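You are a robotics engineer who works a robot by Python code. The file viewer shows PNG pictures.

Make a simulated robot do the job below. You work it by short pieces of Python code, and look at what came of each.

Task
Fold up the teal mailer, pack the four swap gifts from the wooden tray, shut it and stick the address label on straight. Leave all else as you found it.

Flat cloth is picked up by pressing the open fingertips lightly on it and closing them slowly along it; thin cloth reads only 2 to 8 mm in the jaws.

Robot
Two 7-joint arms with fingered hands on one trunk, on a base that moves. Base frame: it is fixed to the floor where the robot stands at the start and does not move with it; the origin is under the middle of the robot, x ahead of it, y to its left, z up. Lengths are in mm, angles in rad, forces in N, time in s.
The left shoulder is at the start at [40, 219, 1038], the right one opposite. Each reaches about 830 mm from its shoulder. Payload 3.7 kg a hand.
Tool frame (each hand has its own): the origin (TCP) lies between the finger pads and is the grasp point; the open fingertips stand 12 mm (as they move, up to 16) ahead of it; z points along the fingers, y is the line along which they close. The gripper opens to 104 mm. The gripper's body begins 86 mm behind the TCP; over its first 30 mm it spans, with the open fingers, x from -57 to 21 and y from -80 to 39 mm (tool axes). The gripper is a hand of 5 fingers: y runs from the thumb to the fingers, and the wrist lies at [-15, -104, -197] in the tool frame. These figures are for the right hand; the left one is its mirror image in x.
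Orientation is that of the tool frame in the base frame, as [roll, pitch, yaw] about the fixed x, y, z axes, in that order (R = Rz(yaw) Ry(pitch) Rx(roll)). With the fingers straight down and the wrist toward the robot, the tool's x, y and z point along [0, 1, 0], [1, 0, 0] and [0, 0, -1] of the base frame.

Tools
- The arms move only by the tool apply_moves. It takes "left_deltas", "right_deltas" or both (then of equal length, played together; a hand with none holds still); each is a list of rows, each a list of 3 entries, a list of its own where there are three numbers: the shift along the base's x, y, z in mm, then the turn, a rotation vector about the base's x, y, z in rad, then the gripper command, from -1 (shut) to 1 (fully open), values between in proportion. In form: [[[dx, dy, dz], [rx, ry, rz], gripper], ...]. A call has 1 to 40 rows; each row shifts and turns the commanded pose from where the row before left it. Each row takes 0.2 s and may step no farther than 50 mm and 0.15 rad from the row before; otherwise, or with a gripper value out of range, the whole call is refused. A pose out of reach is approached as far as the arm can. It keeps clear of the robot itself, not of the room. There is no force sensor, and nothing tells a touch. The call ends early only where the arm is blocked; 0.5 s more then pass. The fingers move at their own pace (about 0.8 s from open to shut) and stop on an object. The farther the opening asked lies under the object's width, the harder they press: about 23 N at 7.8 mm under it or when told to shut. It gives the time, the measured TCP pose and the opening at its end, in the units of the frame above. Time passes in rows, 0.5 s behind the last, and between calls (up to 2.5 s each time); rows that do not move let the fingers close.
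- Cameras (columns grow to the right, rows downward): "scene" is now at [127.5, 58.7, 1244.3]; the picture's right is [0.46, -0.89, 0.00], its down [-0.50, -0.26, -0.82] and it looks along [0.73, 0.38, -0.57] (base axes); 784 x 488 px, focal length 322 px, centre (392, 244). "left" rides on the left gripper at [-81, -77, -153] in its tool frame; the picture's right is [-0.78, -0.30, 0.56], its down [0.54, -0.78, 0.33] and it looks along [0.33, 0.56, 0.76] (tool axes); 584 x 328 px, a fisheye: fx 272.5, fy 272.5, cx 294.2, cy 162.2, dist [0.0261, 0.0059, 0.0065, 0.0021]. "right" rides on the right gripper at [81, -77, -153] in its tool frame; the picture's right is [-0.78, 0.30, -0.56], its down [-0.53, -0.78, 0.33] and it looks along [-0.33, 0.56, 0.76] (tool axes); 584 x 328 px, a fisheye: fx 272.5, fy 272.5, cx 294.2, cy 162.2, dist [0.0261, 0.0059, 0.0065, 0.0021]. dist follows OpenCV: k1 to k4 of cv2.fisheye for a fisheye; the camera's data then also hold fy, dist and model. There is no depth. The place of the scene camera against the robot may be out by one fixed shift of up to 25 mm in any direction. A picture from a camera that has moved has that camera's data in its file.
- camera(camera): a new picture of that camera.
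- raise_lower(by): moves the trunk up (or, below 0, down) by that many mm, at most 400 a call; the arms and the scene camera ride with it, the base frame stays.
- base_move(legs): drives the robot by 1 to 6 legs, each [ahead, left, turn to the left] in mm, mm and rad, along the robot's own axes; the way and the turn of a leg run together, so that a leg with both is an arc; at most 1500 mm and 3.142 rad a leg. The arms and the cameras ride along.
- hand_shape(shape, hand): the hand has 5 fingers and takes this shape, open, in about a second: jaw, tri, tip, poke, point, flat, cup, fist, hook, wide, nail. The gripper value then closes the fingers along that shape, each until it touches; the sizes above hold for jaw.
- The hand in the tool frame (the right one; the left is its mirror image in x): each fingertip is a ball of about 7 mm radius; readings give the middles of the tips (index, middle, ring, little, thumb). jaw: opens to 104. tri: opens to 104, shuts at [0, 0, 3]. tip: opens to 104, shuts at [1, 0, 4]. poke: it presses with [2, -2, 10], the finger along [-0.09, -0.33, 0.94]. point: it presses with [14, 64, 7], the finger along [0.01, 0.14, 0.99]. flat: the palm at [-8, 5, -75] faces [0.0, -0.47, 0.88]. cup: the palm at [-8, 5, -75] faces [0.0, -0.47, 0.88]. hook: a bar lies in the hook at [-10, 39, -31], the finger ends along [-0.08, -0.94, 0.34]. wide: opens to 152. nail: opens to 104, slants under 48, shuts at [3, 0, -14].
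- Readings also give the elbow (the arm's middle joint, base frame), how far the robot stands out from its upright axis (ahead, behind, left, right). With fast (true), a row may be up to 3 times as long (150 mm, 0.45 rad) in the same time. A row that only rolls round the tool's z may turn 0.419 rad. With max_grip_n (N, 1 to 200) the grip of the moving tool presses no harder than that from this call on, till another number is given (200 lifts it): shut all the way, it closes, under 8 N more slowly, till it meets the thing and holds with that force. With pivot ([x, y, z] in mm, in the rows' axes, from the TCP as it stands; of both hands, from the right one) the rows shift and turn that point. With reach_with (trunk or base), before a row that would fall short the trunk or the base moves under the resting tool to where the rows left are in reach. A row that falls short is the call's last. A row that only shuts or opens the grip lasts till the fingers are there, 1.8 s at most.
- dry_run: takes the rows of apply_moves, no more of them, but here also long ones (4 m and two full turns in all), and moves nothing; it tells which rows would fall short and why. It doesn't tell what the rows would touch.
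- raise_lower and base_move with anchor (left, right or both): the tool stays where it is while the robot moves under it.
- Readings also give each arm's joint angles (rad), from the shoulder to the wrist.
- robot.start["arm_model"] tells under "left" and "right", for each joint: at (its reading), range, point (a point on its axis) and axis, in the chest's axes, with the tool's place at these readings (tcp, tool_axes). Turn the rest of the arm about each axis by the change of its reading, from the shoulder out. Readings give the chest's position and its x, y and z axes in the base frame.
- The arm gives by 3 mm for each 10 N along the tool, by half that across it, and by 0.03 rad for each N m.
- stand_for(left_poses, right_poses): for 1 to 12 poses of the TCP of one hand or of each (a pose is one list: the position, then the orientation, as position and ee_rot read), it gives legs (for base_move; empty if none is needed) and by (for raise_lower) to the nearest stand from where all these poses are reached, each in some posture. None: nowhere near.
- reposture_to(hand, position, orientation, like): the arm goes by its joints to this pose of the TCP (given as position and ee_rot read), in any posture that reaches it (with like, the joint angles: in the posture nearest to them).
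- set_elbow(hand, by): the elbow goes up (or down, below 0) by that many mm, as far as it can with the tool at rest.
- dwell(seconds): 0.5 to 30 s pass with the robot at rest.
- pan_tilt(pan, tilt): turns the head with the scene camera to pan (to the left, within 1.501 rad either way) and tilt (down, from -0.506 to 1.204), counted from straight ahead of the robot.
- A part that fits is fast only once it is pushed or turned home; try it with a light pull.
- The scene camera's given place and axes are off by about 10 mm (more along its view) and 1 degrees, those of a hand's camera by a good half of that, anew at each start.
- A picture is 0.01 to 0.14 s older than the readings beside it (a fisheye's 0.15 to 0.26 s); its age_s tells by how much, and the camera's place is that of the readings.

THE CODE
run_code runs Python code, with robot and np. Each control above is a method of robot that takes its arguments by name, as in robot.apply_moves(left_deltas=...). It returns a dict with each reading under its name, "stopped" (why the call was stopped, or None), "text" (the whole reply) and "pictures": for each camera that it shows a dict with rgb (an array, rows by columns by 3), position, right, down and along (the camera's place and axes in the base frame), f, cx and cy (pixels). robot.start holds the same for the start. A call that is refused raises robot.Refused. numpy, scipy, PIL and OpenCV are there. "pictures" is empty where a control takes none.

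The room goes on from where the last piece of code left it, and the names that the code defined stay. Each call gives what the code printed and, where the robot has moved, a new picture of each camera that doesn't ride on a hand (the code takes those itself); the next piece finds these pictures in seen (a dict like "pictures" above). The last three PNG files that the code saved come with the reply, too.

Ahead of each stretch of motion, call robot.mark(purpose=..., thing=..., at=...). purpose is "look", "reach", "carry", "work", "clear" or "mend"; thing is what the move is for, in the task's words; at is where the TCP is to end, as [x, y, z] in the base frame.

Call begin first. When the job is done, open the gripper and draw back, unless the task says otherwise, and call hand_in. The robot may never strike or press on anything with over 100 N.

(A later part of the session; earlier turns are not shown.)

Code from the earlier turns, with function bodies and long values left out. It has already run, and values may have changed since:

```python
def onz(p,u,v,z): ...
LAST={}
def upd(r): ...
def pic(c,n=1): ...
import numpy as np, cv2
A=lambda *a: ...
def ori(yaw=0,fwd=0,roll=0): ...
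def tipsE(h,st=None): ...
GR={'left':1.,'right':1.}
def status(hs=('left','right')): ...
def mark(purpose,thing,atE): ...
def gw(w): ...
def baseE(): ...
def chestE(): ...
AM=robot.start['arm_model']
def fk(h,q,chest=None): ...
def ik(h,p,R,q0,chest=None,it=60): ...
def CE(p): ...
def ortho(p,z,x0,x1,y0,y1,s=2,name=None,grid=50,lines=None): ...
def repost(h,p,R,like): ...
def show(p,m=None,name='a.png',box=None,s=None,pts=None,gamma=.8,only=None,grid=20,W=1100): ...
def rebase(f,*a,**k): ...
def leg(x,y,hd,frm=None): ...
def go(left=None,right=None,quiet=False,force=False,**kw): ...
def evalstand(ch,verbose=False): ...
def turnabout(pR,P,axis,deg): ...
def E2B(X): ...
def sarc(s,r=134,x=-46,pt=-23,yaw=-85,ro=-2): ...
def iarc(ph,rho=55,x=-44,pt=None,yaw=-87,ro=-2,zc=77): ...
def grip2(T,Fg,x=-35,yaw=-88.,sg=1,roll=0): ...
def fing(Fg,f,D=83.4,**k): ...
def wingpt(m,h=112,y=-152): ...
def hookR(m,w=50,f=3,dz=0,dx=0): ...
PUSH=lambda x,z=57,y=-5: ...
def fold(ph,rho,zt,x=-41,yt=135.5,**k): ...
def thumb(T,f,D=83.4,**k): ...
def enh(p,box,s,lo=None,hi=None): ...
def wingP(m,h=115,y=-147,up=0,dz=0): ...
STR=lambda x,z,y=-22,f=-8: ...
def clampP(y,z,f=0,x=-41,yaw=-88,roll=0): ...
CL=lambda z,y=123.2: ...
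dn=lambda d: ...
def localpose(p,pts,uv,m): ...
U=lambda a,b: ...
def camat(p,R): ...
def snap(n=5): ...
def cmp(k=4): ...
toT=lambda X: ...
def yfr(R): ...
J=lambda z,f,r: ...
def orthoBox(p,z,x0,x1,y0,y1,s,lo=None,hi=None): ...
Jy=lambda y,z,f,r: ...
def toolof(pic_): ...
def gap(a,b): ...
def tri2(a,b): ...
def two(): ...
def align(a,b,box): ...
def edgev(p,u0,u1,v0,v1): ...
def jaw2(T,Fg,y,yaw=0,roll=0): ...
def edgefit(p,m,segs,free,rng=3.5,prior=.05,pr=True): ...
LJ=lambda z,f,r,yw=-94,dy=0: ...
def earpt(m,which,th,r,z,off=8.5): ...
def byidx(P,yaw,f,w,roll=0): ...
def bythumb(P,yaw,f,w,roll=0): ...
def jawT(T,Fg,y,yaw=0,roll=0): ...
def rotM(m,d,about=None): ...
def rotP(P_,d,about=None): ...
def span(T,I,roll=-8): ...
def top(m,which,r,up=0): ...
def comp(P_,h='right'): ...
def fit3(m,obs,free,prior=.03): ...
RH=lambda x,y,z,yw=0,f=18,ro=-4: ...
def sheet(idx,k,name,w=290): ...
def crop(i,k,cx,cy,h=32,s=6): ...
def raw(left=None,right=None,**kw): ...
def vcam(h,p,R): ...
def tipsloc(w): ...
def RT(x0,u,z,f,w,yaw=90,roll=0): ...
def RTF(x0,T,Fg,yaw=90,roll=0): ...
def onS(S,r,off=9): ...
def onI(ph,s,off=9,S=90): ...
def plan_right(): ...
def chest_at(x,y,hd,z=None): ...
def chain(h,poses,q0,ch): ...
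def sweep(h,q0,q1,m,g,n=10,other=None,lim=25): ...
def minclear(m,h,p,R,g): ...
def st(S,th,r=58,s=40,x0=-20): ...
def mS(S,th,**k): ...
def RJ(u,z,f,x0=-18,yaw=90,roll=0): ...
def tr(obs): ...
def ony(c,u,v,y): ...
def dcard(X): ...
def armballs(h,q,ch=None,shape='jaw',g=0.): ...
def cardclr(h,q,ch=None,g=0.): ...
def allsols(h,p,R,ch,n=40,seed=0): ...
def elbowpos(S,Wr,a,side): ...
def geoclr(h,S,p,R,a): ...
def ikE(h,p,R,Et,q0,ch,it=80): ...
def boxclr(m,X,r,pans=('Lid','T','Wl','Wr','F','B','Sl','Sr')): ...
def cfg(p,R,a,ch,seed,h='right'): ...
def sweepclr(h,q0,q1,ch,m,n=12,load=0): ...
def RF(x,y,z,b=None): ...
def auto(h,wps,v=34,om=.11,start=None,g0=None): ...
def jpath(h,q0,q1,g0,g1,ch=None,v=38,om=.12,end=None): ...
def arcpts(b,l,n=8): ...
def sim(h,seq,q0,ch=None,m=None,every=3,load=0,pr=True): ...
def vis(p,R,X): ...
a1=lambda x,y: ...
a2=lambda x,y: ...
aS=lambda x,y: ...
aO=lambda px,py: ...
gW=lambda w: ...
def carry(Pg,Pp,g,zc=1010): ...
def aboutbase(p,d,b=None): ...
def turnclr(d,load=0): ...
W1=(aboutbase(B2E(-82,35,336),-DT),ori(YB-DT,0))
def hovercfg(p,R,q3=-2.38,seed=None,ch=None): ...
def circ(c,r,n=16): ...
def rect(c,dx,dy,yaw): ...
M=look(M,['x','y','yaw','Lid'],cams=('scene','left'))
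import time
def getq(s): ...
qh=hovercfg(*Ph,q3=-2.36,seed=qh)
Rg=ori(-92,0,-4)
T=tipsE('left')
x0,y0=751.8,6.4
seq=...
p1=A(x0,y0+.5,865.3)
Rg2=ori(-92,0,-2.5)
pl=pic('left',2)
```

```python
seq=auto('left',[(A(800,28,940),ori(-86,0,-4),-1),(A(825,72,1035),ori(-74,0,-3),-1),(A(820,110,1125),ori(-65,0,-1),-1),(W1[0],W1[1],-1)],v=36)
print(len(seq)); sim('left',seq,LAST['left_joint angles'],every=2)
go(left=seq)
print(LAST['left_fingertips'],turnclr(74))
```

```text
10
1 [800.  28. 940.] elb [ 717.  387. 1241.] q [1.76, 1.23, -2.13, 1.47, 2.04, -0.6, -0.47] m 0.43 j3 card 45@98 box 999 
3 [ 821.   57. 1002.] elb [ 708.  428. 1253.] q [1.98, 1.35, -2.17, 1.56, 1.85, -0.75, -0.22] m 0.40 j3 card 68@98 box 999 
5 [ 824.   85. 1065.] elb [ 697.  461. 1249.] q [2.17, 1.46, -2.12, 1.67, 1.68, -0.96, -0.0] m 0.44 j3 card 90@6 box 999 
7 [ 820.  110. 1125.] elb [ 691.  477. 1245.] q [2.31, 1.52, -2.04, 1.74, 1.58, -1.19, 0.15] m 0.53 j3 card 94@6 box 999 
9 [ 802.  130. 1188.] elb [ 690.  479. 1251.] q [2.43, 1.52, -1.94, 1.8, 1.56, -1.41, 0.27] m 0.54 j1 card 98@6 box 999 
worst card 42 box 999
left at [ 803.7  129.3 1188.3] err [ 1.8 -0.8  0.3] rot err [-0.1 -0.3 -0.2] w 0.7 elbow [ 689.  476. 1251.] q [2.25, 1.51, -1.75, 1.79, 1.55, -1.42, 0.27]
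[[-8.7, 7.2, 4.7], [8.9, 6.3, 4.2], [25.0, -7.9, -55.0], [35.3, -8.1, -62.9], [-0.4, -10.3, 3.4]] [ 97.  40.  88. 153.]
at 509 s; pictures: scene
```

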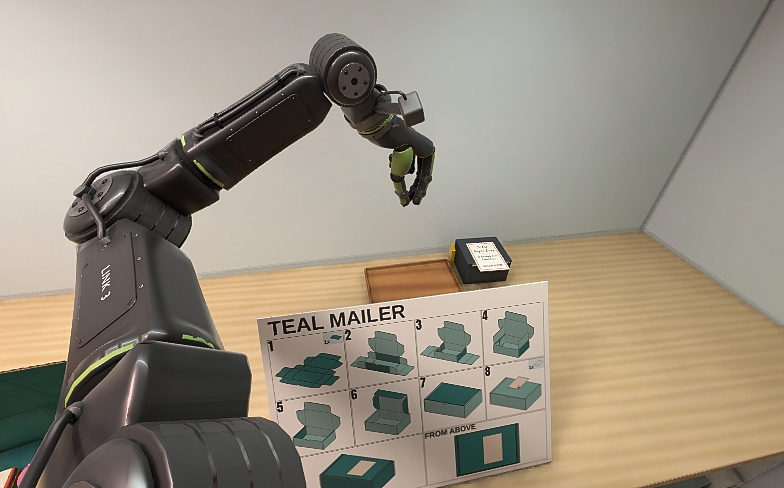

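```python
ps=pic('scene',4); pl=pic('left',4); pr_=pic('right',3)
show(ps,None,'a.png',box=(400,220,520,310))
show(pl,None,'b.png',box=(270,80,400,200))
show(pr_,None,'c.png')
```

```text
a.png box (400, 220, 520, 310) s 9.2
b.png box (270, 80, 400, 200) s 7.3
c.png box (0, 0, 584, 328) s 1.9
at 509 s; pictures: a.png, b.png, c.png
```

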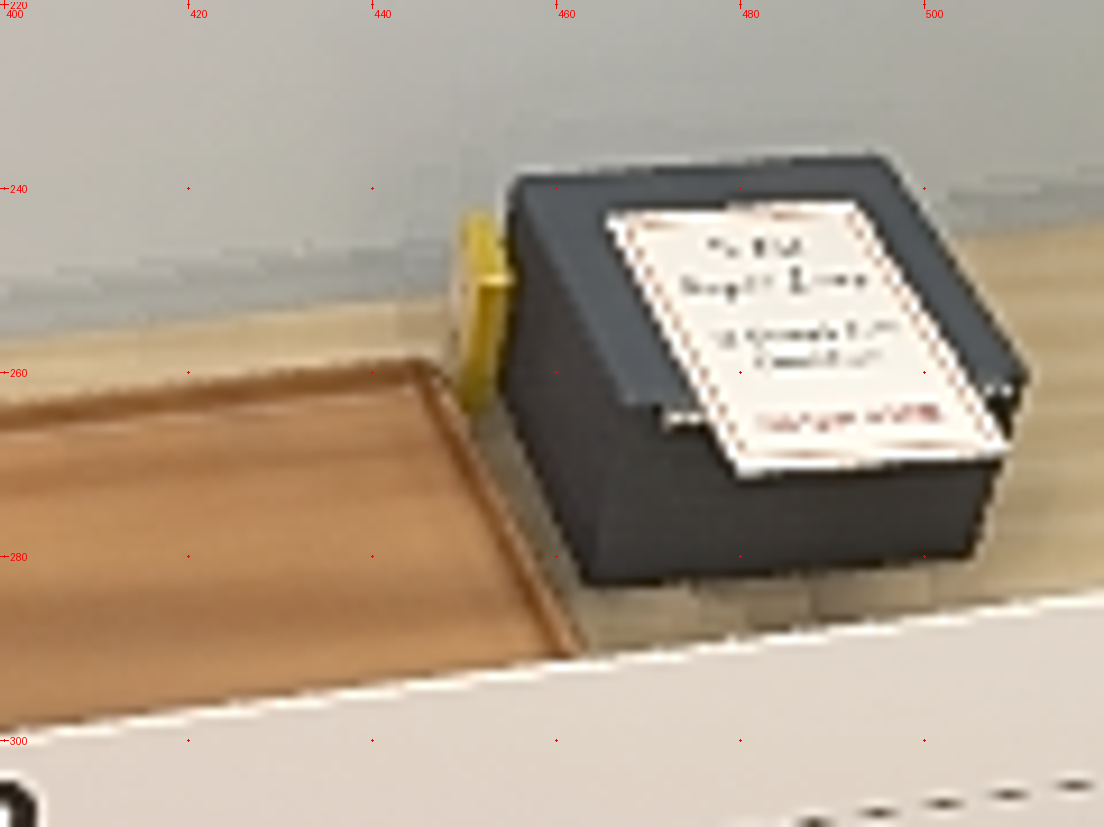

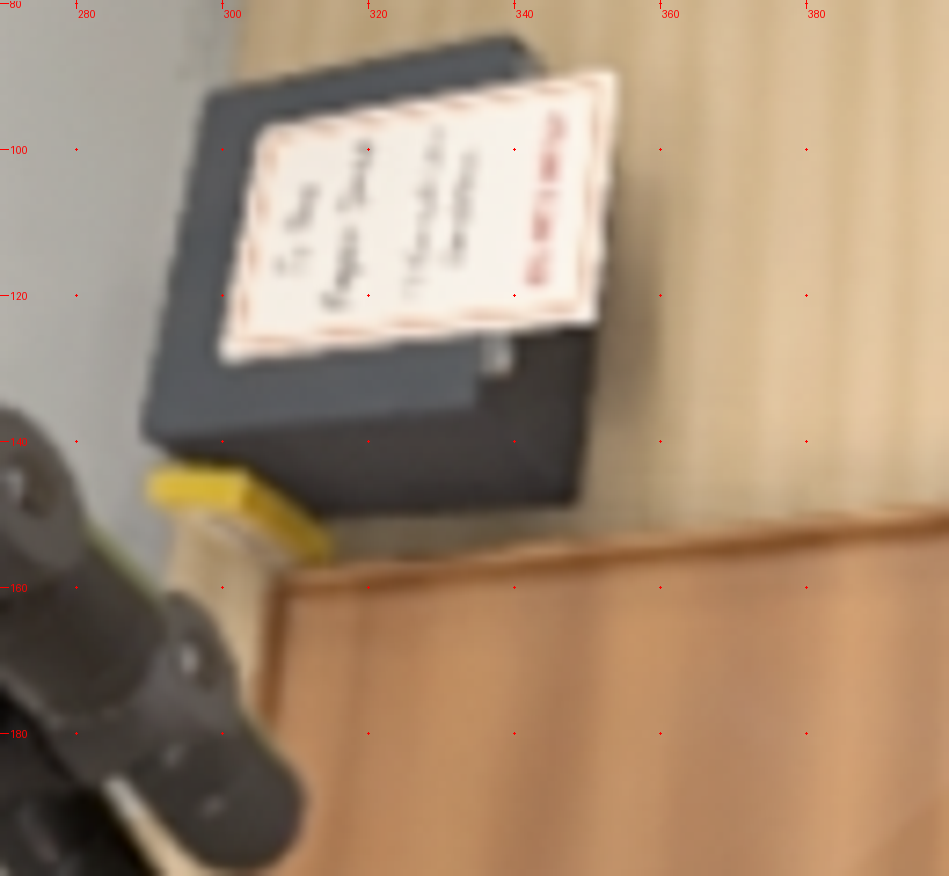

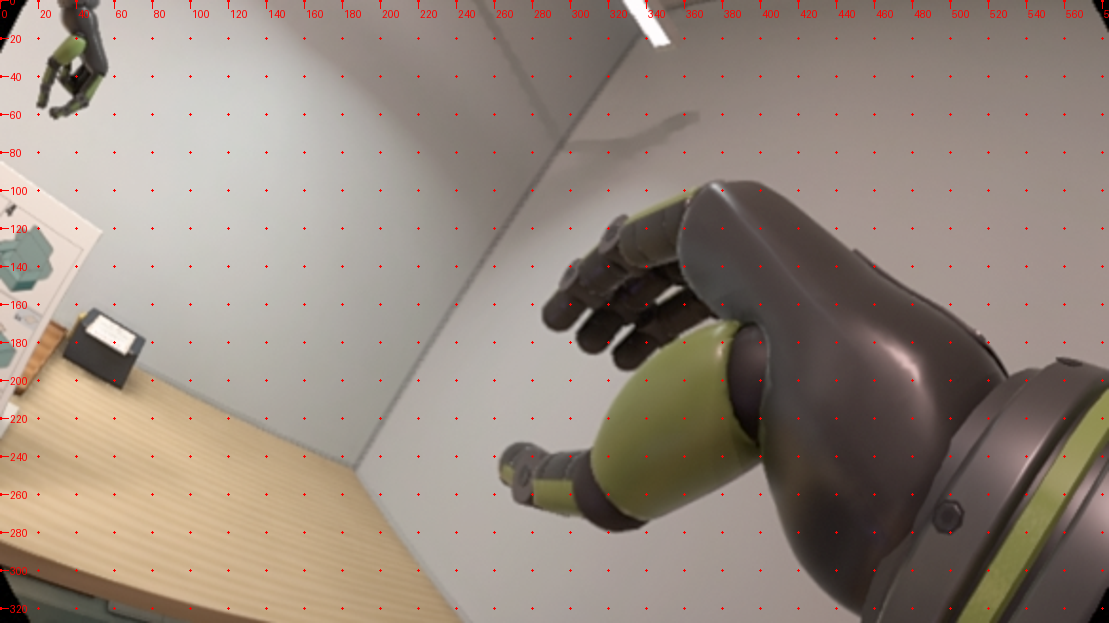

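```python
cs,cl=CE(ps),CE(pl)
print(cs['position'],cl['position'])
P={}
for n,a,b in [('top back',(451.1,242.9),(290,145.8)),('top front',(453.3,250.2),(302.8,146)),('bot front',(450.8,264.3),(314.8,155.5)),
 ('disp TBL',(455.2,238.8),(289,139)),('disp TFL',(467,263),(335,135)),('disp BFL',(463,283),(348.5,148.3)),('disp TBR',(495.7,236.5),(298,92.5)),('tray BR',(445.5,259),(306.5,157.5)),
 ('lab BL',(465.5,242.7),(299.7,129)),('lab FL',(479.8,271),(351.3,123.7)),('lab FR',(509.3,268.3),(354,89.3)),('lab BR',(492.5,241.5),(305,97))]:
    P[n]=tr([(cs,*a),(cl,*b)]); print(n,P[n])
print('bot',onz(cl,314.8,155.5,851),onz(cs,450.8,264.3,851))
print('wall',onz(cl,293,152,851),onz(cl,301.5,85,851),onz(cs,440,252.3,851),onz(cs,510,245,851))
```

```text
[ 338.2  251.  1444.9] [ 696.1  159.7 1335.3]
top back (array([1027.7,  -58.4,  906. ]), [[0.4, -0.1], [0.0, 0.5]])
top front (array([994.6, -53.4, 905.8]), [[0.5, -0.2], [0.0, 0.7]])
bot front (array([995.3, -52.4, 854.4]), [[0.3, -0.1], [-0.0, 0.3]])
disp TBL (array([1015.2,  -62.9,  928.6]), [[0.4, -0.1], [0.0, 0.5]])
disp TFL (array([908.5, -55. , 930.5]), [[0.3, -0.1], [0.0, 0.4]])
disp BFL (array([912.9, -57.7, 857.8]), [[0.5, -0.2], [-0.0, 0.6]])
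disp TBR (array([1012.7, -182. ,  923.2]), [[-0.0, 0.0], [-0.0, -0.0]])
tray BR (array([1009.6,  -42.7,  864.7]), [[1.1, -0.3], [-0.0, 1.5]])
lab BL (array([990.2, -82. , 930.5]), [[-0.0, 0.0], [-0.0, -0.0]])
lab FL (array([878.4, -76.2, 926.5]), [[0.0, -0.0], [0.0, 0.1]])
lab FR (array([ 874.6, -151.8,  927.1]), [[0.0, -0.0], [0.0, 0.0]])
lab BR (array([ 990.6, -162.4,  924.6]), [[0.2, -0.1], [0.1, 0.3]])
bot [997.5 -54.7 851. ] [998.9 -53.3 851. ]
wall [1059.1  -70.3  851. ] [1059.9 -264.   851. ] [1057.9  -39.8  851. ] [1055.6 -265.7  851. ]
at 509 s; pictures: none, as the robot has not moved
```

```python
lo,hi=np.array(AM['left']['range']).T
p=A(1011,-56,890)
for bs in [(193,273,-60),(193,180,-60),(193,120,-60),(193,60,-60),(193,120,-72)]:
    ch=chest_at(*bs,1227.5)
    for f,roll in ((18,-28),(0,0)):
      R=ori(-8,f,roll); pp=p if f else A(930,30,866)
      for Et in [A(720,200,1300),A(720,300,1250)]:
        o=ikE('left',pp,R,Et,A([1.6,1.1,-2.2,1.2,1.2,-0.55,1.0]),ch)
        q=o[0] if isinstance(o,tuple) else o
        q,e=ik('left',pp,R,q,ch)
        mg=np.minimum(q-lo,hi-q).min(); c=cardclr('left',q,ch)
        print(bs,f,roll,'e %.3f clr %.0f mg %.2f'%(e,c,mg),np.round(q,2).tolist(),fk('left',q,ch)[2][3].round(0))
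```

```text
(193, 273, -60) 18 -28 e 0.000 clr 19 mg 0.04 [1.46, 0.69, -2.53, 0.7, 0.17, -0.23, 2.9] [ 697.  231. 1185.]
(193, 273, -60) 18 -28 e 0.000 clr 13 mg 0.19 [1.43, 0.72, -2.38, 0.7, 0.24, -0.24, 2.71] [ 700.  240. 1179.]
(193, 273, -60) 0 0 e 0.000 clr 64 mg 0.02 [1.71, 0.79, -2.55, 1.12, 1.25, -0.68, 1.63] [ 709.  257. 1244.]
(193, 273, -60) 0 0 e 0.001 clr 58 mg 0.21 [1.64, 0.85, -2.36, 1.12, 1.15, -0.76, 1.59] [ 714.  273. 1228.]
(193, 180, -60) 18 -28 e 0.000 clr 42 mg 0.02 [1.54, 1.0, -2.44, 1.05, -0.16, -0.34, 2.98] [ 721.  229. 1208.]
(193, 180, -60) 18 -28 e 0.000 clr 32 mg 0.23 [1.46, 1.05, -2.24, 1.05, -0.08, -0.33, 2.77] [ 721.  243. 1196.]
(193, 180, -60) 0 0 e 0.000 clr 72 mg 0.02 [1.81, 1.09, -2.55, 1.39, 0.98, -0.71, 1.69] [ 722.  259. 1250.]
(193, 180, -60) 0 0 e 0.000 clr 61 mg 0.22 [1.7, 1.15, -2.35, 1.39, 0.93, -0.78, 1.62] [ 722.  274. 1233.]
(193, 120, -60) 18 -28 e 0.000 clr 51 mg 0.04 [1.63, 1.14, -2.53, 1.17, 2.76, 0.36, 0.0] [ 722.  215. 1220.]
(193, 120, -60) 18 -28 e 0.000 clr 33 mg 0.20 [1.41, 1.22, -2.15, 1.17, -0.23, -0.32, 2.8] [ 718.  238. 1198.]
(193, 120, -60) 0 0 e 0.000 clr 66 mg 0.02 [1.88, 1.29, -2.55, 1.5, 0.86, -0.73, 1.63] [ 715.  262. 1242.]
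(193, 120, -60) 0 0 e 0.000 clr 61 mg 0.15 [1.79, 1.32, -2.41, 1.5, 0.85, -0.76, 1.59] [ 714.  269. 1233.]
(193, 60, -60) 18 -28 e 0.000 clr 52 mg 0.02 [1.67, 1.3, -2.54, 1.24, 2.54, 0.33, 0.1] [ 715.  205. 1221.]
(193, 60, -60) 18 -28 e 0.000 clr 32 mg 0.14 [1.29, 1.38, -2.0, 1.24, 2.72, 0.27, -0.26] [ 708.  227. 1199.]
(193, 60, -60) 0 0 e 0.000 clr 48 mg 0.02 [1.96, 1.51, -2.54, 1.57, 0.8, -0.74, 1.48] [ 695.  265. 1225.]
(193, 60, -60) 0 0 e 0.001 clr 48 mg 0.02 [1.96, 1.51, -2.55, 1.57, 0.8, -0.74, 1.48] [ 695.  265. 1225.]
(193, 120, -72) 18 -28 e 0.001 clr 45 mg 0.02 [1.42, 1.54, -2.21, 1.28, -0.42, -0.35, 2.98] [ 724.  226. 1213.]
(193, 120, -72) 18 -28 e 0.001 clr 45 mg 0.02 [1.42, 1.54, -2.21, 1.28, -0.42, -0.35, 2.98] [ 724.  226. 1213.]
(193, 120, -72) 0 0 e 0.000 clr 86 mg 0.70 [-0.41, 1.87, -0.57, 1.6, 0.74, -0.51, 2.0] [ 722.  199. 1298.]
(193, 120, -72) 0 0 e 0.000 clr 60 mg 0.76 [1.18, 1.7, -1.8, 1.6, 0.78, -0.76, 1.57] [ 710.  268. 1232.]
at 509 s; pictures: none, as the robot has not moved
```

```python
t0=time.time()
for bs in [(193,180,-66),(193,140,-60),(193,140,-70),(193,160,-80),(193,100,-80)]:
    ch=chest_at(*bs,1227.5)
    for f,roll in ((14,-16),):
      R=ori(-8,f,roll)
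      S=allsols('left',p,R,ch,n=30); out=[]
      for s in S:
        q=getq(s); mg=np.minimum(q-lo,hi-q).min()
        out.append((round(cardclr('left',q,ch)),round(float(mg),2),np.round(q,2).tolist(),fk('left',q,ch)[2][3].round(0).tolist()))
      out.sort(key=lambda o:-min(o[0],70)-80*min(o[1],.4))
      print(bs,f,roll); [print('   ',o) for o in out[:3]]
print(time.time()-t0)
```

```text
(193, 180, -66) 14 -16
    (33, 0.57, [1.39, 1.2, -1.99, 1.12, 0.55, -0.5, 1.93], [728.0, 235.0, 1197.0])
    (53, 0.14, [1.64, 1.13, -2.43, 1.13, 0.52, -0.43, 2.18], [729.0, 213.0, 1223.0])
    (54, 0.11, [1.65, 1.12, -2.46, 1.12, 0.52, -0.43, 2.2], [729.0, 211.0, 1225.0])
(193, 140, -60) 14 -16
    (49, 0.23, [1.59, 1.08, -2.33, 1.13, 0.52, -0.42, 2.11], [723.0, 214.0, 1218.0])
    (52, 0.18, [1.62, 1.07, -2.39, 1.13, 0.51, -0.41, 2.15], [723.0, 210.0, 1221.0])
    (30, 0.6, [1.39, 1.14, -1.97, 1.13, 0.55, -0.48, 1.88], [720.0, 232.0, 1193.0])
(193, 140, -70) 14 -16
    (44, 0.44, [1.48, 1.41, -2.13, 1.26, 0.43, -0.46, 2.04], [729.0, 224.0, 1212.0])
    (85, 0.02, [-1.13, 1.99, 0.06, 1.26, 0.13, -0.37, 2.82], [730.0, 158.0, 1266.0])
    (68, 0.02, [1.78, 0.62, 2.55, 1.26, -0.46, -0.5, -1.96], [683.0, 11.0, 1265.0])
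(193, 160, -80) 14 -16
    (59, 0.18, [1.74, 0.73, 2.39, 1.31, -0.49, -0.6, -1.79], [677.0, -25.0, 1253.0])
    (95, 0.02, [-1.03, 2.08, -0.48, 1.3, 2.84, 0.42, 0.52], [719.0, 76.0, 1289.0])
    (98, 0.02, [-0.89, 1.96, -0.41, 1.31, -0.15, -0.39, -2.98], [727.0, 113.0, 1285.0])
(193, 100, -80) 14 -16
    (78, 0.2, [1.85, 0.88, 2.37, 1.37, -0.56, -0.69, -1.91], [700.0, -43.0, 1267.0])
    (102, 0.12, [2.37, 1.18, 2.45, 1.37, 2.68, 0.46, 0.53], [727.0, 66.0, 1295.0])
    (100, 0.06, [-0.5, 1.86, -0.78, 1.37, -0.34, -0.4, -2.94], [730.0, 105.0, 1289.0])
4.798633813858032
at 509 s; pictures: none, as the robot has not moved
```

```python
l=leg(192,140,-68); print(np.round(l,2),np.round(arcpts(baseE(),l),0))
mark('mend','brads box',A(990,-45,950))
rebase(robot.base_move,legs=[l])
upd(robot.hand_shape(shape='nail',hand='left')); GR['left']=1.
print(LAST['left_fingertips'],LAST['left_gripper_width']); status()
ps=pic('scene',4); pl=pic('left',4)
show(ps,None,'a.png',box=(330,150,520,320))
show(pl,None,'b.png')
```

```text
[119.2 -59.6  -0.1] [[194. 257. -61.]
 [195. 240. -62.]
 [195. 223. -63.]
 [195. 207. -64.]
 [195. 190. -65.]
 [194. 173. -66.]
 [193. 157. -67.]
 [192. 140. -68.]]
None [194.6 140.9 -67.4] 1228.6
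[[-2.1, 53.3, 4.1], [7.3, -4.0, -45.0], [24.3, -5.2, -57.4], [36.5, -7.5, -65.9], [-0.6, -57.0, 2.2]] 94.9
left at [ 778.4  -82.1 1187.4] err [ 2.4  1.7 -0.6] rot err [-0.1 -0.  -0. ] w 94.9 elbow [ 714.  279. 1250.] q [2.25, 1.52, -1.75, 1.79, 1.55, -1.42, 0.27]
right at [  31.2 -356.  1237. ] err [ 0.4  1.9 -0.6] rot err [-0.1  0.   0. ] w 44.9 elbow [-305.  -10. 1293.] q [1.0, 1.98, -1.19, 2.11, 0.78, 0.69, 0.89]
a.png box (330, 150, 520, 320) s 5.2
b.png box (0, 0, 584, 328) s 1.9
at 515 s; pictures: scene, a.png, b.png
```

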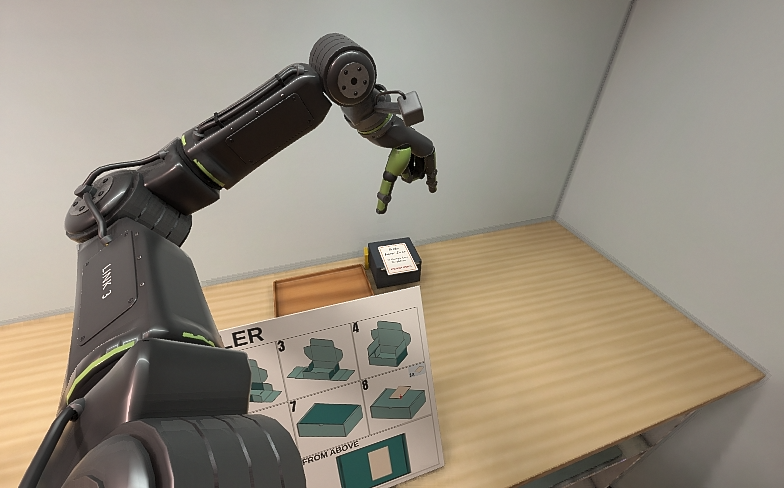

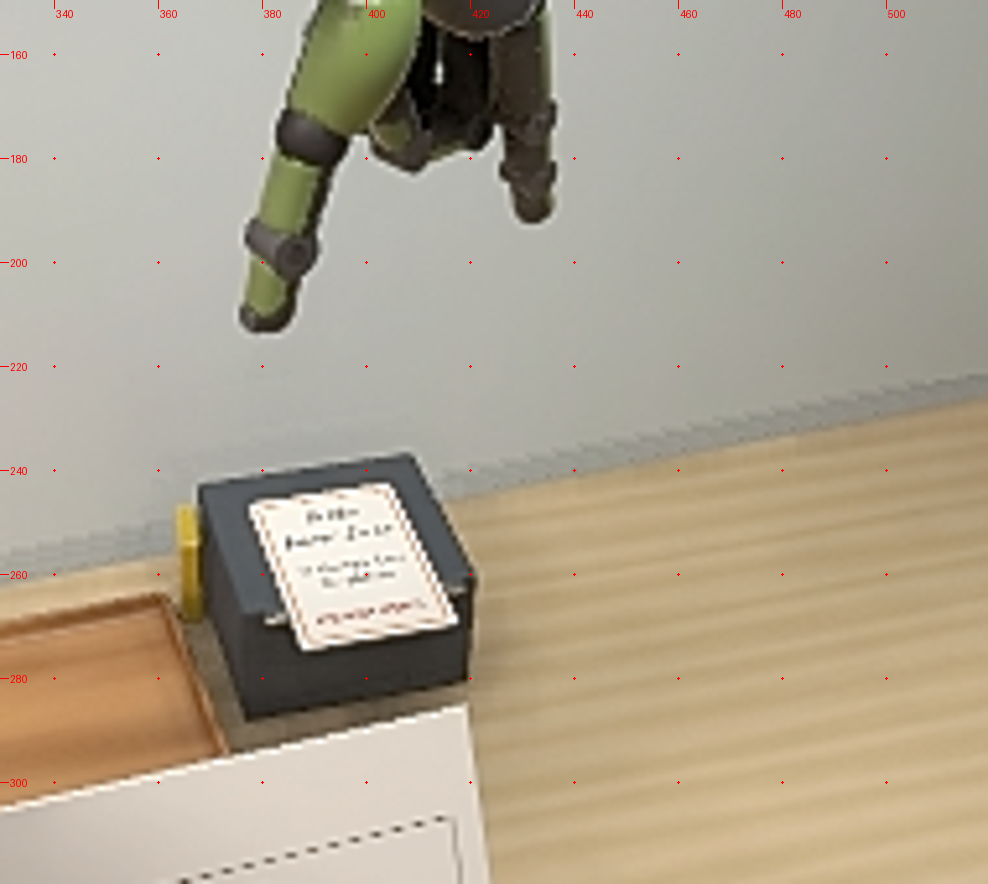

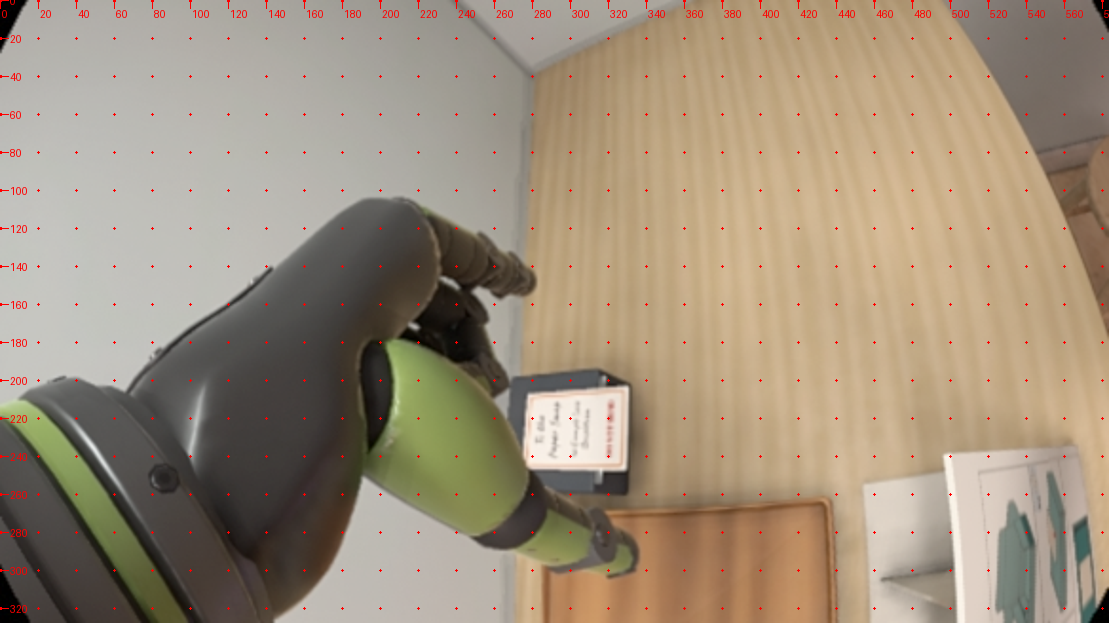

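```python
Ph=(A(962,-32,985),ori(-8,14,-18))
ch=chestE(); ql=A(LAST['left_joint angles'])
qh=hovercfg(*Ph,q3=-2.3,seed=[1.7,1.4,-2.3,1.3,0.6,-0.6,1.8]); print(np.round(qh,2).tolist(), fk('left',qh)[2][3].round(0),cardclr('left',qh))
print(sweepclr('left',ql,qh,ch,M))
seq=auto('left',[(A(998,-48,945),Ph[1],gw(44),4),(A(1008,-54,890),Ph[1],gw(44))],start=Ph)
sim('left',seq,qh,every=2)
```

```text
Traceback (most recent call last):
  File "code324", line 3, in <module>
    qh=hovercfg(*Ph,q3=-2.3,seed=[1.7,1.4,-2.3,1.3,0.6,-0.6,1.8]); print(np.round(qh,2).tolist(), fk('left',qh)[2][3].round(0),cardclr('left',qh))
  File "code284", line 8, in hovercfg
    return b[1]
           ~^^^
TypeError: 'NoneType' object is not subscriptable
at 515 s; pictures: none, as the robot has not moved
```

```python
def opts(h,p,R,ch,n=30,k=6,ref=None):
    lo,hi=np.array(AM[h]['range']).T; out=[]
    for s in allsols(h,p,R,ch,n=n):
        q=getq(s); mg=np.minimum(q-lo,hi-q).min()
        out.append((round(cardclr(h,q,ch)),round(float(mg),2),np.round(q,2).tolist(),fk(h,q,ch)[2][3].round(0).tolist()))
    out.sort(key=lambda o:-min(o[0],70)-80*min(o[1],.4)+(0 if ref is None else 10*np.abs(A(o[2])-ref).sum()))
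    for o in out[:k]: print('   ',o)
    return out
o=opts('left',*Ph,ch,ref=ql)
o2=opts('left',A(1008,-54,890),Ph[1],ch,ref=ql)
seq=auto('left',[(A(880,-55,1100),ori(-35,7,-8),gw(70)),(Ph[0],Ph[1],gw(48)),(A(998,-48,945),Ph[1],gw(44)),(A(1008,-54,890),Ph[1],gw(44))])
sim('left',seq,ql,every=1)
```

```text
(55, 0.8, [1.46, 1.64, -1.77, 1.63, 0.61, -0.71, 1.67], [700.0, 311.0, 1226.0])
    (47, 0.45, [1.85, 1.66, -2.12, 1.63, 0.62, -0.73, 1.63], [699.0, 314.0, 1217.0])
    (93, 0.83, [0.02, 1.74, -0.51, 1.63, 0.57, -0.6, 1.93], [705.0, 291.0, 1274.0])
    (70, 0.33, [0.66, 1.65, -1.03, 1.63, -2.54, 0.67, -1.38], [702.0, 306.0, 1243.0])
    (29, 0.04, [2.33, 1.71, -2.52, 1.63, 0.62, -0.77, 1.54], [696.0, 318.0, 1196.0])
    (111, 0.02, [-0.77, 2.41, -0.58, 1.63, 2.84, 0.44, 0.54], [676.0, 112.0, 1383.0])
    (43, 0.44, [1.46, 1.36, -2.12, 1.22, 0.41, -0.42, 2.09], [722.0, 228.0, 1210.0])
    (58, 0.02, [1.74, 1.29, -2.54, 1.22, 0.32, -0.38, 2.34], [725.0, 210.0, 1230.0])
    (58, 0.02, [1.74, 1.29, -2.55, 1.22, 0.32, -0.38, 2.34], [725.0, 209.0, 1230.0])
    (60, 0.02, [1.74, 0.58, 2.55, 1.22, -0.5, -0.52, -1.87], [676.0, 19.0, 1257.0])
    (37, 0.19, [1.64, 0.47, 2.38, 1.22, -0.51, -0.59, -1.61], [657.0, -10.0, 1233.0])
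    (22, 0.19, [0.95, 1.38, -1.47, 1.22, -2.67, 0.47, -1.29], [717.0, 243.0, 1185.0])
0 [ 794.  -79. 1177.] elb [ 709.  286. 1242.] q [2.23, 1.55, -1.77, 1.79, 1.49, -1.37, 0.33] m 0.63 j6 card 69@6 box 999 
1 [ 811.  -74. 1164.] elb [ 707.  295. 1235.] q [2.21, 1.59, -1.79, 1.8, 1.43, -1.33, 0.4] m 0.68 j6 card 63@7 box 999 
2 [ 829.  -69. 1150.] elb [ 704.  303. 1228.] q [2.19, 1.62, -1.81, 1.8, 1.37, -1.28, 0.47] m 0.72 j4 card 57@7 box 999 
3 [ 846.  -64. 1134.] elb [ 701.  309. 1222.] q [2.17, 1.65, -1.83, 1.79, 1.3, -1.23, 0.55] m 0.72 j4 card 51@7 box 999 
4 [ 863.  -60. 1118.] elb [ 698.  315. 1217.] q [2.14, 1.67, -1.86, 1.78, 1.24, -1.17, 0.64] m 0.70 j3 card 47@7 box 999 
5 [ 880.  -55. 1100.] elb [ 696.  319. 1214.] q [2.12, 1.69, -1.9, 1.77, 1.17, -1.11, 0.75] m 0.67 j3 card 44@7 box 999 
6 [ 897.  -50. 1080.] elb [ 693.  325. 1210.] q [2.09, 1.71, -1.94, 1.77, 1.08, -1.03, 0.86] m 0.62 j3 card 40@7 box 999 
7 [ 913.  -44. 1057.] elb [ 691.  330. 1207.] q [2.06, 1.73, -2.0, 1.75, 0.98, -0.95, 1.0] m 0.57 j3 card 38@7 box 999 
8 [ 929.  -38. 1032.] elb [ 690.  331. 1206.] q [2.03, 1.73, -2.07, 1.73, 0.87, -0.86, 1.17] m 0.50 j3 card 37@7 box 999 
9 [ 945.  -34. 1008.] elb [ 693.  326. 1208.] q [2.0, 1.71, -2.15, 1.69, 0.74, -0.79, 1.37] m 0.42 j3 card 39@7 box 999 
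10 [962. -32. 985.] elb [ 698.  315. 1213.] q [1.98, 1.66, -2.24, 1.63, 0.62, -0.74, 1.61] m 0.33 j3 card 43@7 box 999 
11 [982. -39. 965.] elb [ 708.  291. 1222.] q [1.94, 1.57, -2.3, 1.5, 0.61, -0.63, 1.69] m 0.26 j3 card 52@7 box 999 
12 [998. -48. 945.] elb [ 716.  263. 1229.] q [1.86, 1.47, -2.35, 1.38, 0.58, -0.53, 1.82] m 0.21 j3 card 58@6 box 999 
13 [1005.  -52.  920.] elb [ 721.  241. 1228.] q [1.76, 1.4, -2.37, 1.3, 0.5, -0.45, 2.0] m 0.20 j3 card 57@6 box 999 
14 [1008.  -54.  890.] elb [ 724.  219. 1220.] q [1.63, 1.33, -2.36, 1.22, 0.37, -0.4, 2.21] m 0.21 j3 card 51@6 box 999 
worst card 37 box 999
at 515 s; pictures: none, as the robot has not moved
```

```python
Ph=(A(994,-46,950),ori(-8,14,-18))
mark('mend','brads box',Ph[0])
seq=auto('left',[(A(830,-70,1170),ori(-55,2,-2),gw(44),4)])
sim('left',seq,ql,every=4)
go(left=seq)
print(LAST['left_fingertips'],LAST['left_gripper_width'])
ql=A(LAST['left_joint angles'])
o=opts('left',*Ph,ch,ref=ql,n=40)
pl=pic('left',3); show(pl,None,'a.png',box=(160,80,400,320),pts=tipsE('left'),gamma=.6)
ps=pic('scene',3); show(ps,None,'b.png',box=(340,110,480,250),pts=tipsE('left'),gamma=.6)
```

```text
3 [ 830.  -70. 1170.] elb [ 709.  289. 1239.] q [2.22, 1.56, -1.78, 1.72, 1.42, -1.36, 0.38] m 0.65 j6 card 67@6 box 999 
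worst card 67 box 999
left at [ 830.9  -69.3 1170.3] err [0.9 0.7 0.3] rot err [0.1 0.1 0. ] w 50.0 elbow [ 710.  290. 1240.] q [2.19, 1.56, -1.75, 1.72, 1.42, -1.36, 0.39]
[[-1.4, 30.2, -13.3], [8.1, -4.0, -46.5], [24.7, -6.6, -56.6], [35.9, -7.9, -62.4], [-0.5, -31.6, -12.7]] 50.0
    (54, 0.42, [1.7, 1.51, -2.14, 1.42, 0.59, -0.56, 1.76], [714.0, 272.0, 1224.0])
    (50, 0.71, [1.44, 1.52, -1.85, 1.42, 0.6, -0.57, 1.74], [713.0, 274.0, 1219.0])
    (48, 0.93, [1.23, 1.52, -1.64, 1.42, 0.6, -0.58, 1.72], [713.0, 276.0, 1216.0])
    (57, 0.23, [1.88, 1.5, -2.34, 1.42, 0.59, -0.55, 1.79], [714.0, 270.0, 1228.0])
    (61, 0.02, [2.06, 1.48, -2.55, 1.42, 0.58, -0.54, 1.83], [715.0, 267.0, 1233.0])
    (61, 0.02, [2.06, 1.48, -2.55, 1.42, 0.58, -0.54, 1.83], [715.0, 267.0, 1233.0])
a.png box (160, 80, 400, 320) s 3.7
b.png box (340, 110, 480, 250) s 6.3
at 517 s; pictures: scene, a.png, b.png
```

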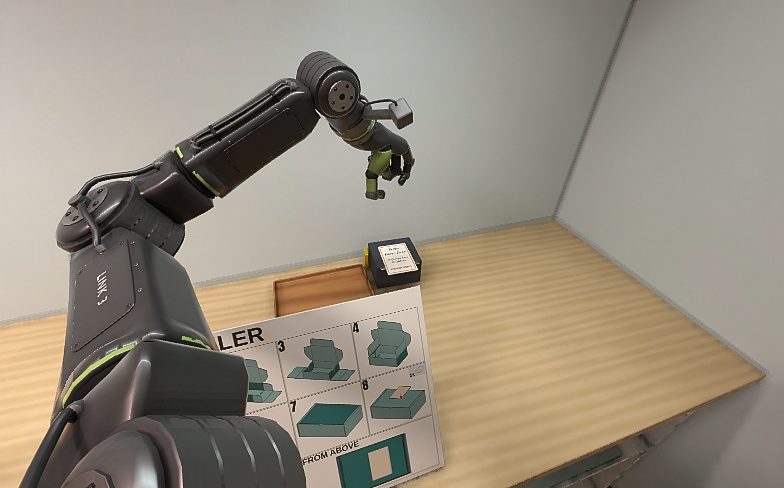

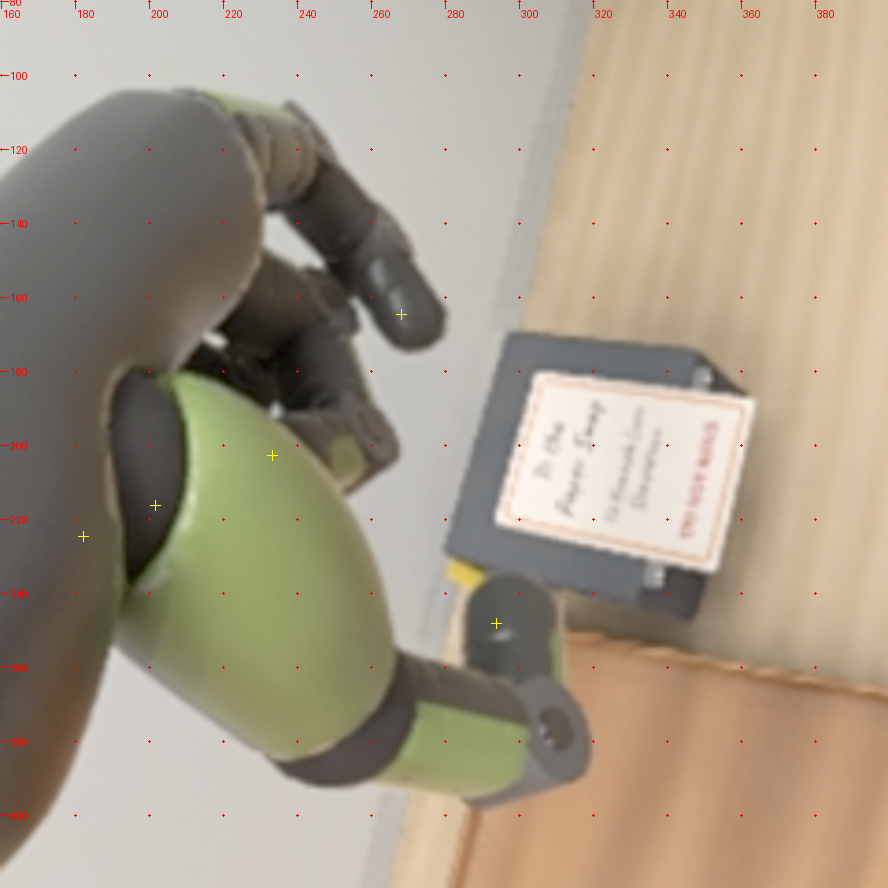

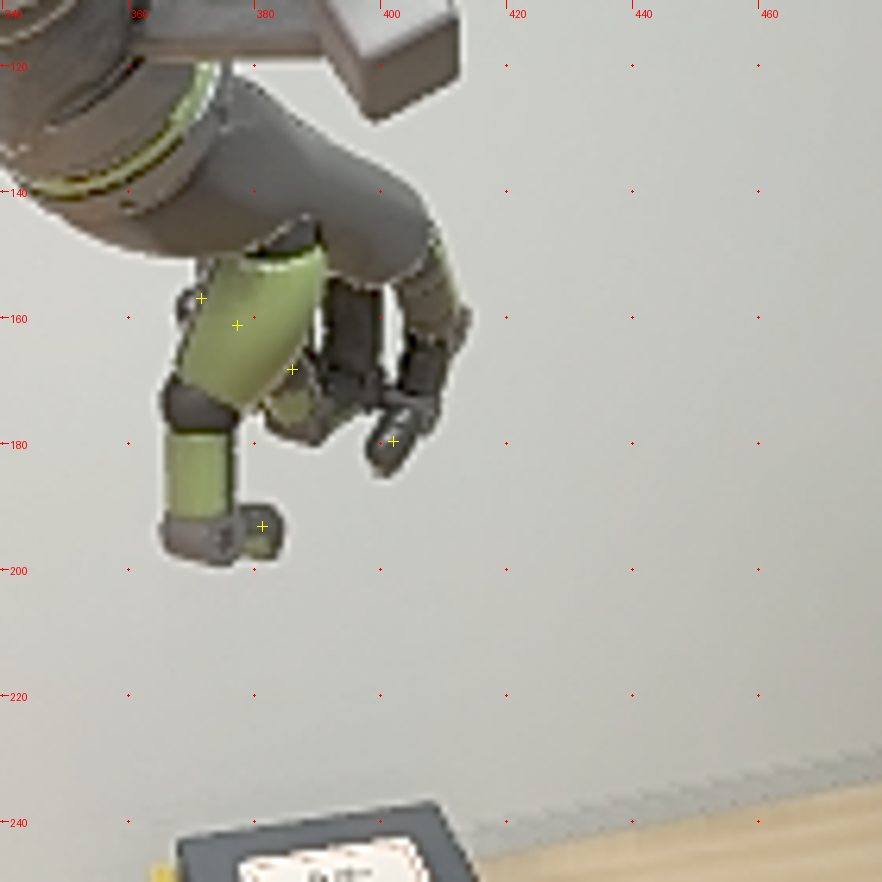

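```python
Rg=ori(-8.5,20,-22)
Ph=(A(992,-44,948),ori(-8.5,18,-22))
o=opts('left',*Ph,ch,ref=ql,n=40,k=4)
qh=A(sorted(o,key=lambda t:abs(t[2][2]+2.3)+abs(t[2][4]-.5))[0][2]); print(qh,sweepclr('left',ql,qh,ch,M))
seq=auto('left',[(A(1007,-53,915),Rg,gw(44)),(A(1009,-55,890),Rg,gw(44))],start=Ph)
sim('left',seq,qh,every=1)
print(Ph[0]+Ph[1]@A(0,59,3),Ph[0]+Ph[1]@A(-81,-77,-153))
```

```text
(50, 0.61, [1.47, 1.55, -1.95, 1.45, 0.32, -0.49, 2.02], [710.0, 284.0, 1219.0])
    (50, 0.58, [1.5, 1.55, -1.99, 1.45, 0.32, -0.49, 2.02], [710.0, 284.0, 1220.0])
    (53, 0.21, [1.85, 1.54, -2.35, 1.45, 0.31, -0.49, 2.05], [711.0, 282.0, 1223.0])
    (55, 0.04, [2.01, 1.53, -2.52, 1.45, 0.31, -0.49, 2.07], [711.0, 281.0, 1225.0])
[ 1.9  1.5 -2.4  1.4  0.3 -0.5  2. ] ([53, 336, 79], 'tilt 28', [[900.0, -79.0, 1115.0], [957.0, -74.0, 1062.0], [989.0, -63.0, 1010.0]])
0 [1002.  -49.  934.] elb [ 717.  263. 1225.] q [1.78, 1.47, -2.37, 1.38, 0.19, -0.45, 2.24] m 0.19 j3 card 55@6 box 999 
1 [1007.  -53.  915.] elb [ 721.  244. 1222.] q [1.68, 1.41, -2.37, 1.32, 0.03, -0.44, 2.46] m 0.20 j3 card 53@6 box 999 
2 [1009.  -55.  890.] elb [ 723.  224. 1214.] q [1.56, 1.34, -2.36, 1.25, -0.09, -0.44, 2.67] m 0.21 j3 card 47@6 box 999 
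worst card 47 box 999
[1048.2  -53.5  963.6] [ 864.3  -42.9 1088. ]
at 517 s; pictures: none, as the robot has not moved
```

```python
mark('mend','brads box',Ph[0])
upd(robot.hand_shape(shape='tri',hand='left')); GR['left']=1.
seq=auto('left',[(A(872,-68,1140),ori(-46,5,-6),gw(44),4)])
sim('left',seq,LAST['left_joint angles'],every=4)
go(left=seq)
ql=A(LAST['left_joint angles']); print(sweepclr('left',ql,qh,ch,M))
repost('left',*Ph,qh)
print(tipsE('left').round(1),LAST['left_fingertips'],cardclr('left',A(LAST['left_joint angles'])))
pl=pic('left',4); show(pl,None,'a.png',box=(220,100,400,280),pts=tipsE('left'),gamma=.7)
ps=pic('scene',4); show(ps,None,'b.png',box=(320,190,440,300),pts=tipsE('left'),gamma=.7)
```

```text
3 [ 872.  -68. 1140.] elb [ 705.  299. 1230.] q [2.14, 1.61, -1.81, 1.66, 1.36, -1.19, 0.48] m 0.76 j3 card 58@7 box 999 
worst card 58 box 999
left at [ 873.7  -65.9 1139.8] err [ 1.7  2.1 -0.2] rot err [-0.1 -0.1  0.1] w 47.3 elbow [ 704.  302. 1229.] q [2.12, 1.61, -1.79, 1.67, 1.35, -1.2, 0.48]
([53, 323, 79], 'tilt 28', [[928.0, -68.0, 1091.0], [970.0, -63.0, 1046.0], [993.0, -55.0, 1001.0]])
None
left at [991.9 -44.7 948.8] err [-0.1 -0.7  0.8] rot err [ 0. -0. -0.] w 43.1 elbow [ 711.  283. 1220.] q [1.62, 1.55, -2.1, 1.46, 0.32, -0.5, 2.02]
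[[1017.8  -58.6  958.3]
 [1022.2  -43.1  950.3]
 [ 979.     1.8  987.9]
 [ 979.    13.5  986.7]
 [ 964.9  -41.7  936.9]] [[-9.4, 29.2, 3.3], [8.5, 28.7, 4.9], [24.7, -6.6, -56.6], [35.6, -8.6, -60.4], [0.1, -29.5, 3.1]] 51.009274029364576
a.png box (220, 100, 400, 280) s 4.9
b.png box (320, 190, 440, 300) s 8.0
at 522 s; pictures: scene, a.png, b.png
```

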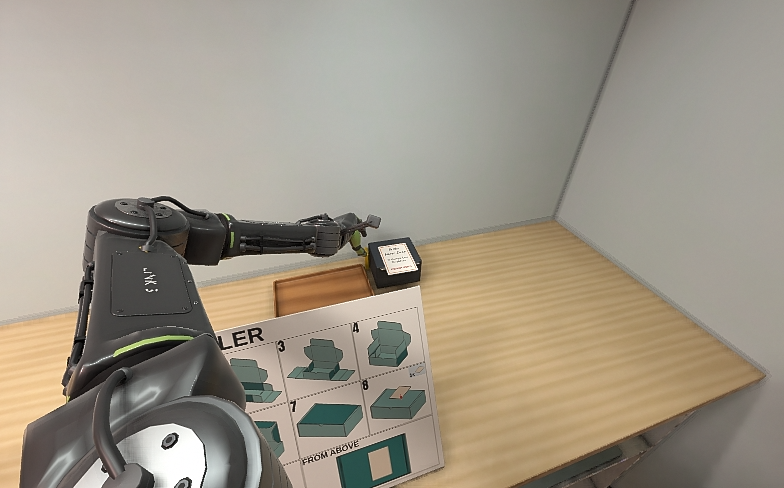

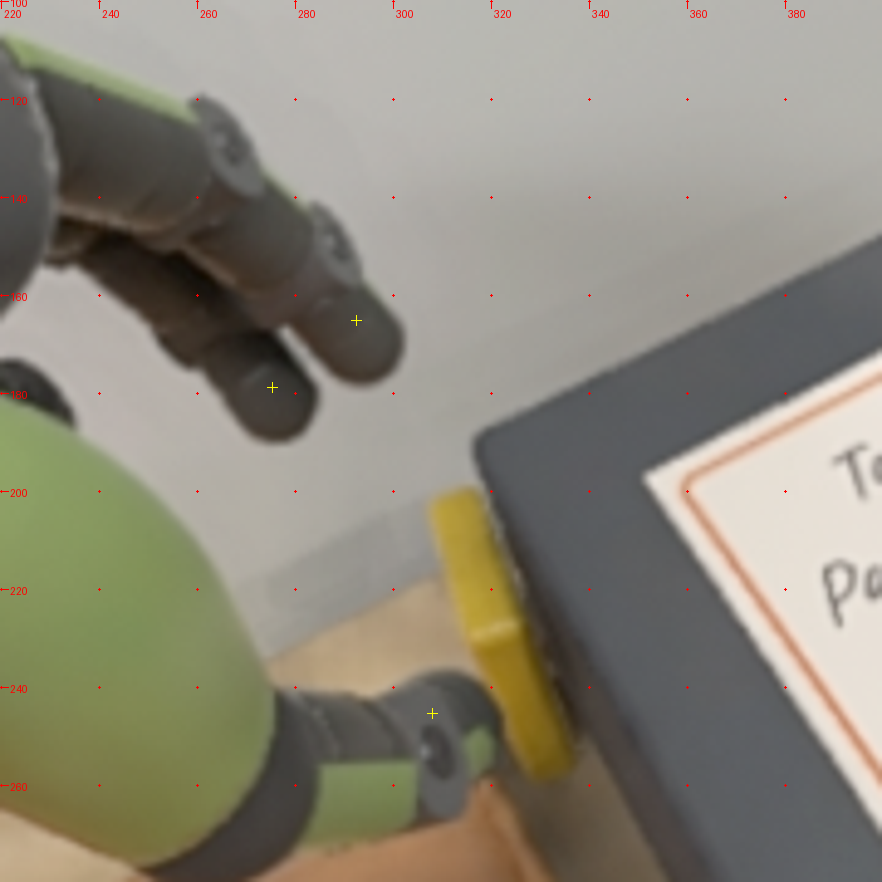

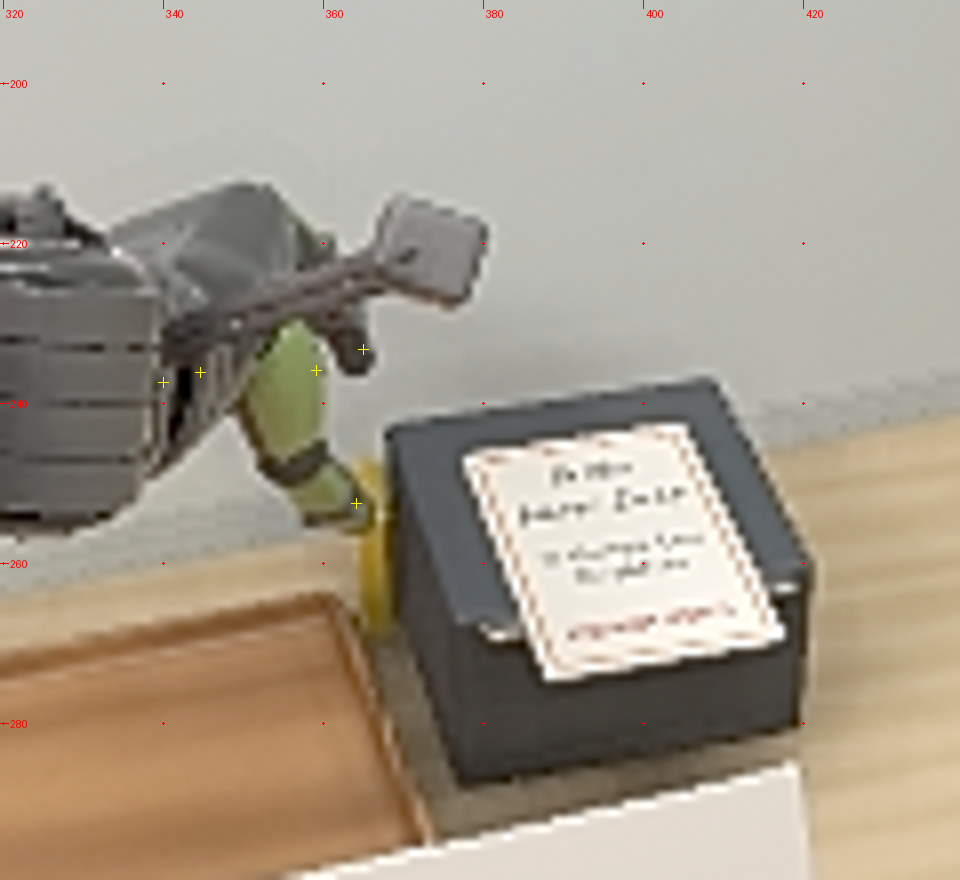

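```python
c2=CE(pl); print(c2['position'])
for n,uv,z in [('top back',(311.5,201),905),('tbL',(307.5,202.5),905),('tbR',(316,199.5),905),('top front',(320.5,228.5),905),('tfL',(316,230.5),905),('tfR',(325.5,226.5),905),('bot front',(332.5,257.5),851),('bfL',(328,259),851),('bfR',(337,254.5),851),('disp TBL',(316.5,189.5),925),('disp edge',(366,280),925),('disp edge',(340,237),925),('disp back',(400,148),925),('disp foot',(338,251),851),('wall',(307,218),851),('wall',(276,233),851)]:
    print(n,onz(c2,*uv,z).round(1))
print(tr([(cl,302.8,146),(c2,320.5,228.5)]),tr([(cl,290,145.8),(c2,311.5,201)]),tr([(cl,289,139),(c2,316.5,189.5)]))
```

```text
[ 865.3  -42.2 1082.6]
top back [1026.4  -62.5  905. ]
tbL [1027.   -58.8  905. ]
tbR [1025.5  -66.6  905. ]
top front [995.4 -56.8 905. ]
tfL [995.7 -52.9 905. ]
tfR [994.8 -61.  905. ]
bot front [997.4 -56.7 851. ]
bfL [998.3 -52.2 851. ]
bfR [997.9 -61.8 851. ]
disp TBL [1016.8  -68.6  925. ]
disp edge [929.7 -62.4 925. ]
disp edge [966.5 -63.5 925. ]
disp back [1012.5 -149.   925. ]
disp foot [1000.8  -64.4  851. ]
wall [1056.1  -54.5  851. ]
wall [1057.5  -16.8  851. ]
(array([997.7, -57. , 901.7]), [[-0.0, -0.0], [0.0, 0.1]]) (array([1033.5,  -63.5,  898. ]), [[0.2, 0.1], [-0.1, -0.6]]) (array([1023.6,  -69.8,  918. ]), [[0.1, 0.0], [-0.0, -0.2]])
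at 522 s; pictures: none, as the robot has not moved
```

```python
Rg=ori(-10,20,-20)
seq=auto('left',[(A(1006,-54.5,928),Rg,gw(44),2),(A(1009,-57.7,904),Rg,gw(44),3)])
sim('left',seq,LAST['left_joint angles'],every=5)
mark('mend','brads box',A(1009,-58,886))
go(left=seq)
print(tipsE('left').round(1),cardclr('left',A(LAST['left_joint angles'])))
pl=pic('left',4); show(pl,None,'a.png',box=(220,100,400,280),pts=tipsE('left'),gamma=.7)
```

```text
4 [1009.  -58.  904.] elb [ 721.  238. 1211.] q [1.46, 1.39, -2.13, 1.27, 0.07, -0.44, 2.37] m 0.43 j3 card 44@6 box 999 
worst card 44 box 999
left at [1009.4  -58.7  902.5] err [ 0.4 -1.  -1.5] rot err [-0.   0.1  0.3] w 43.1 elbow [ 723.  240. 1211.] q [1.44, 1.39, -2.11, 1.28, 0.08, -0.44, 2.36]
[[1034.8  -73.1  912.5]
 [1039.6  -57.4  905.2]
 [ 995.5  -13.1  942.3]
 [ 995.7   -1.4  941.5]
 [ 982.9  -55.1  889.7]] 43.16543210734331
a.png box (220, 100, 400, 280) s 4.9
at 524 s; pictures: scene, a.png
```

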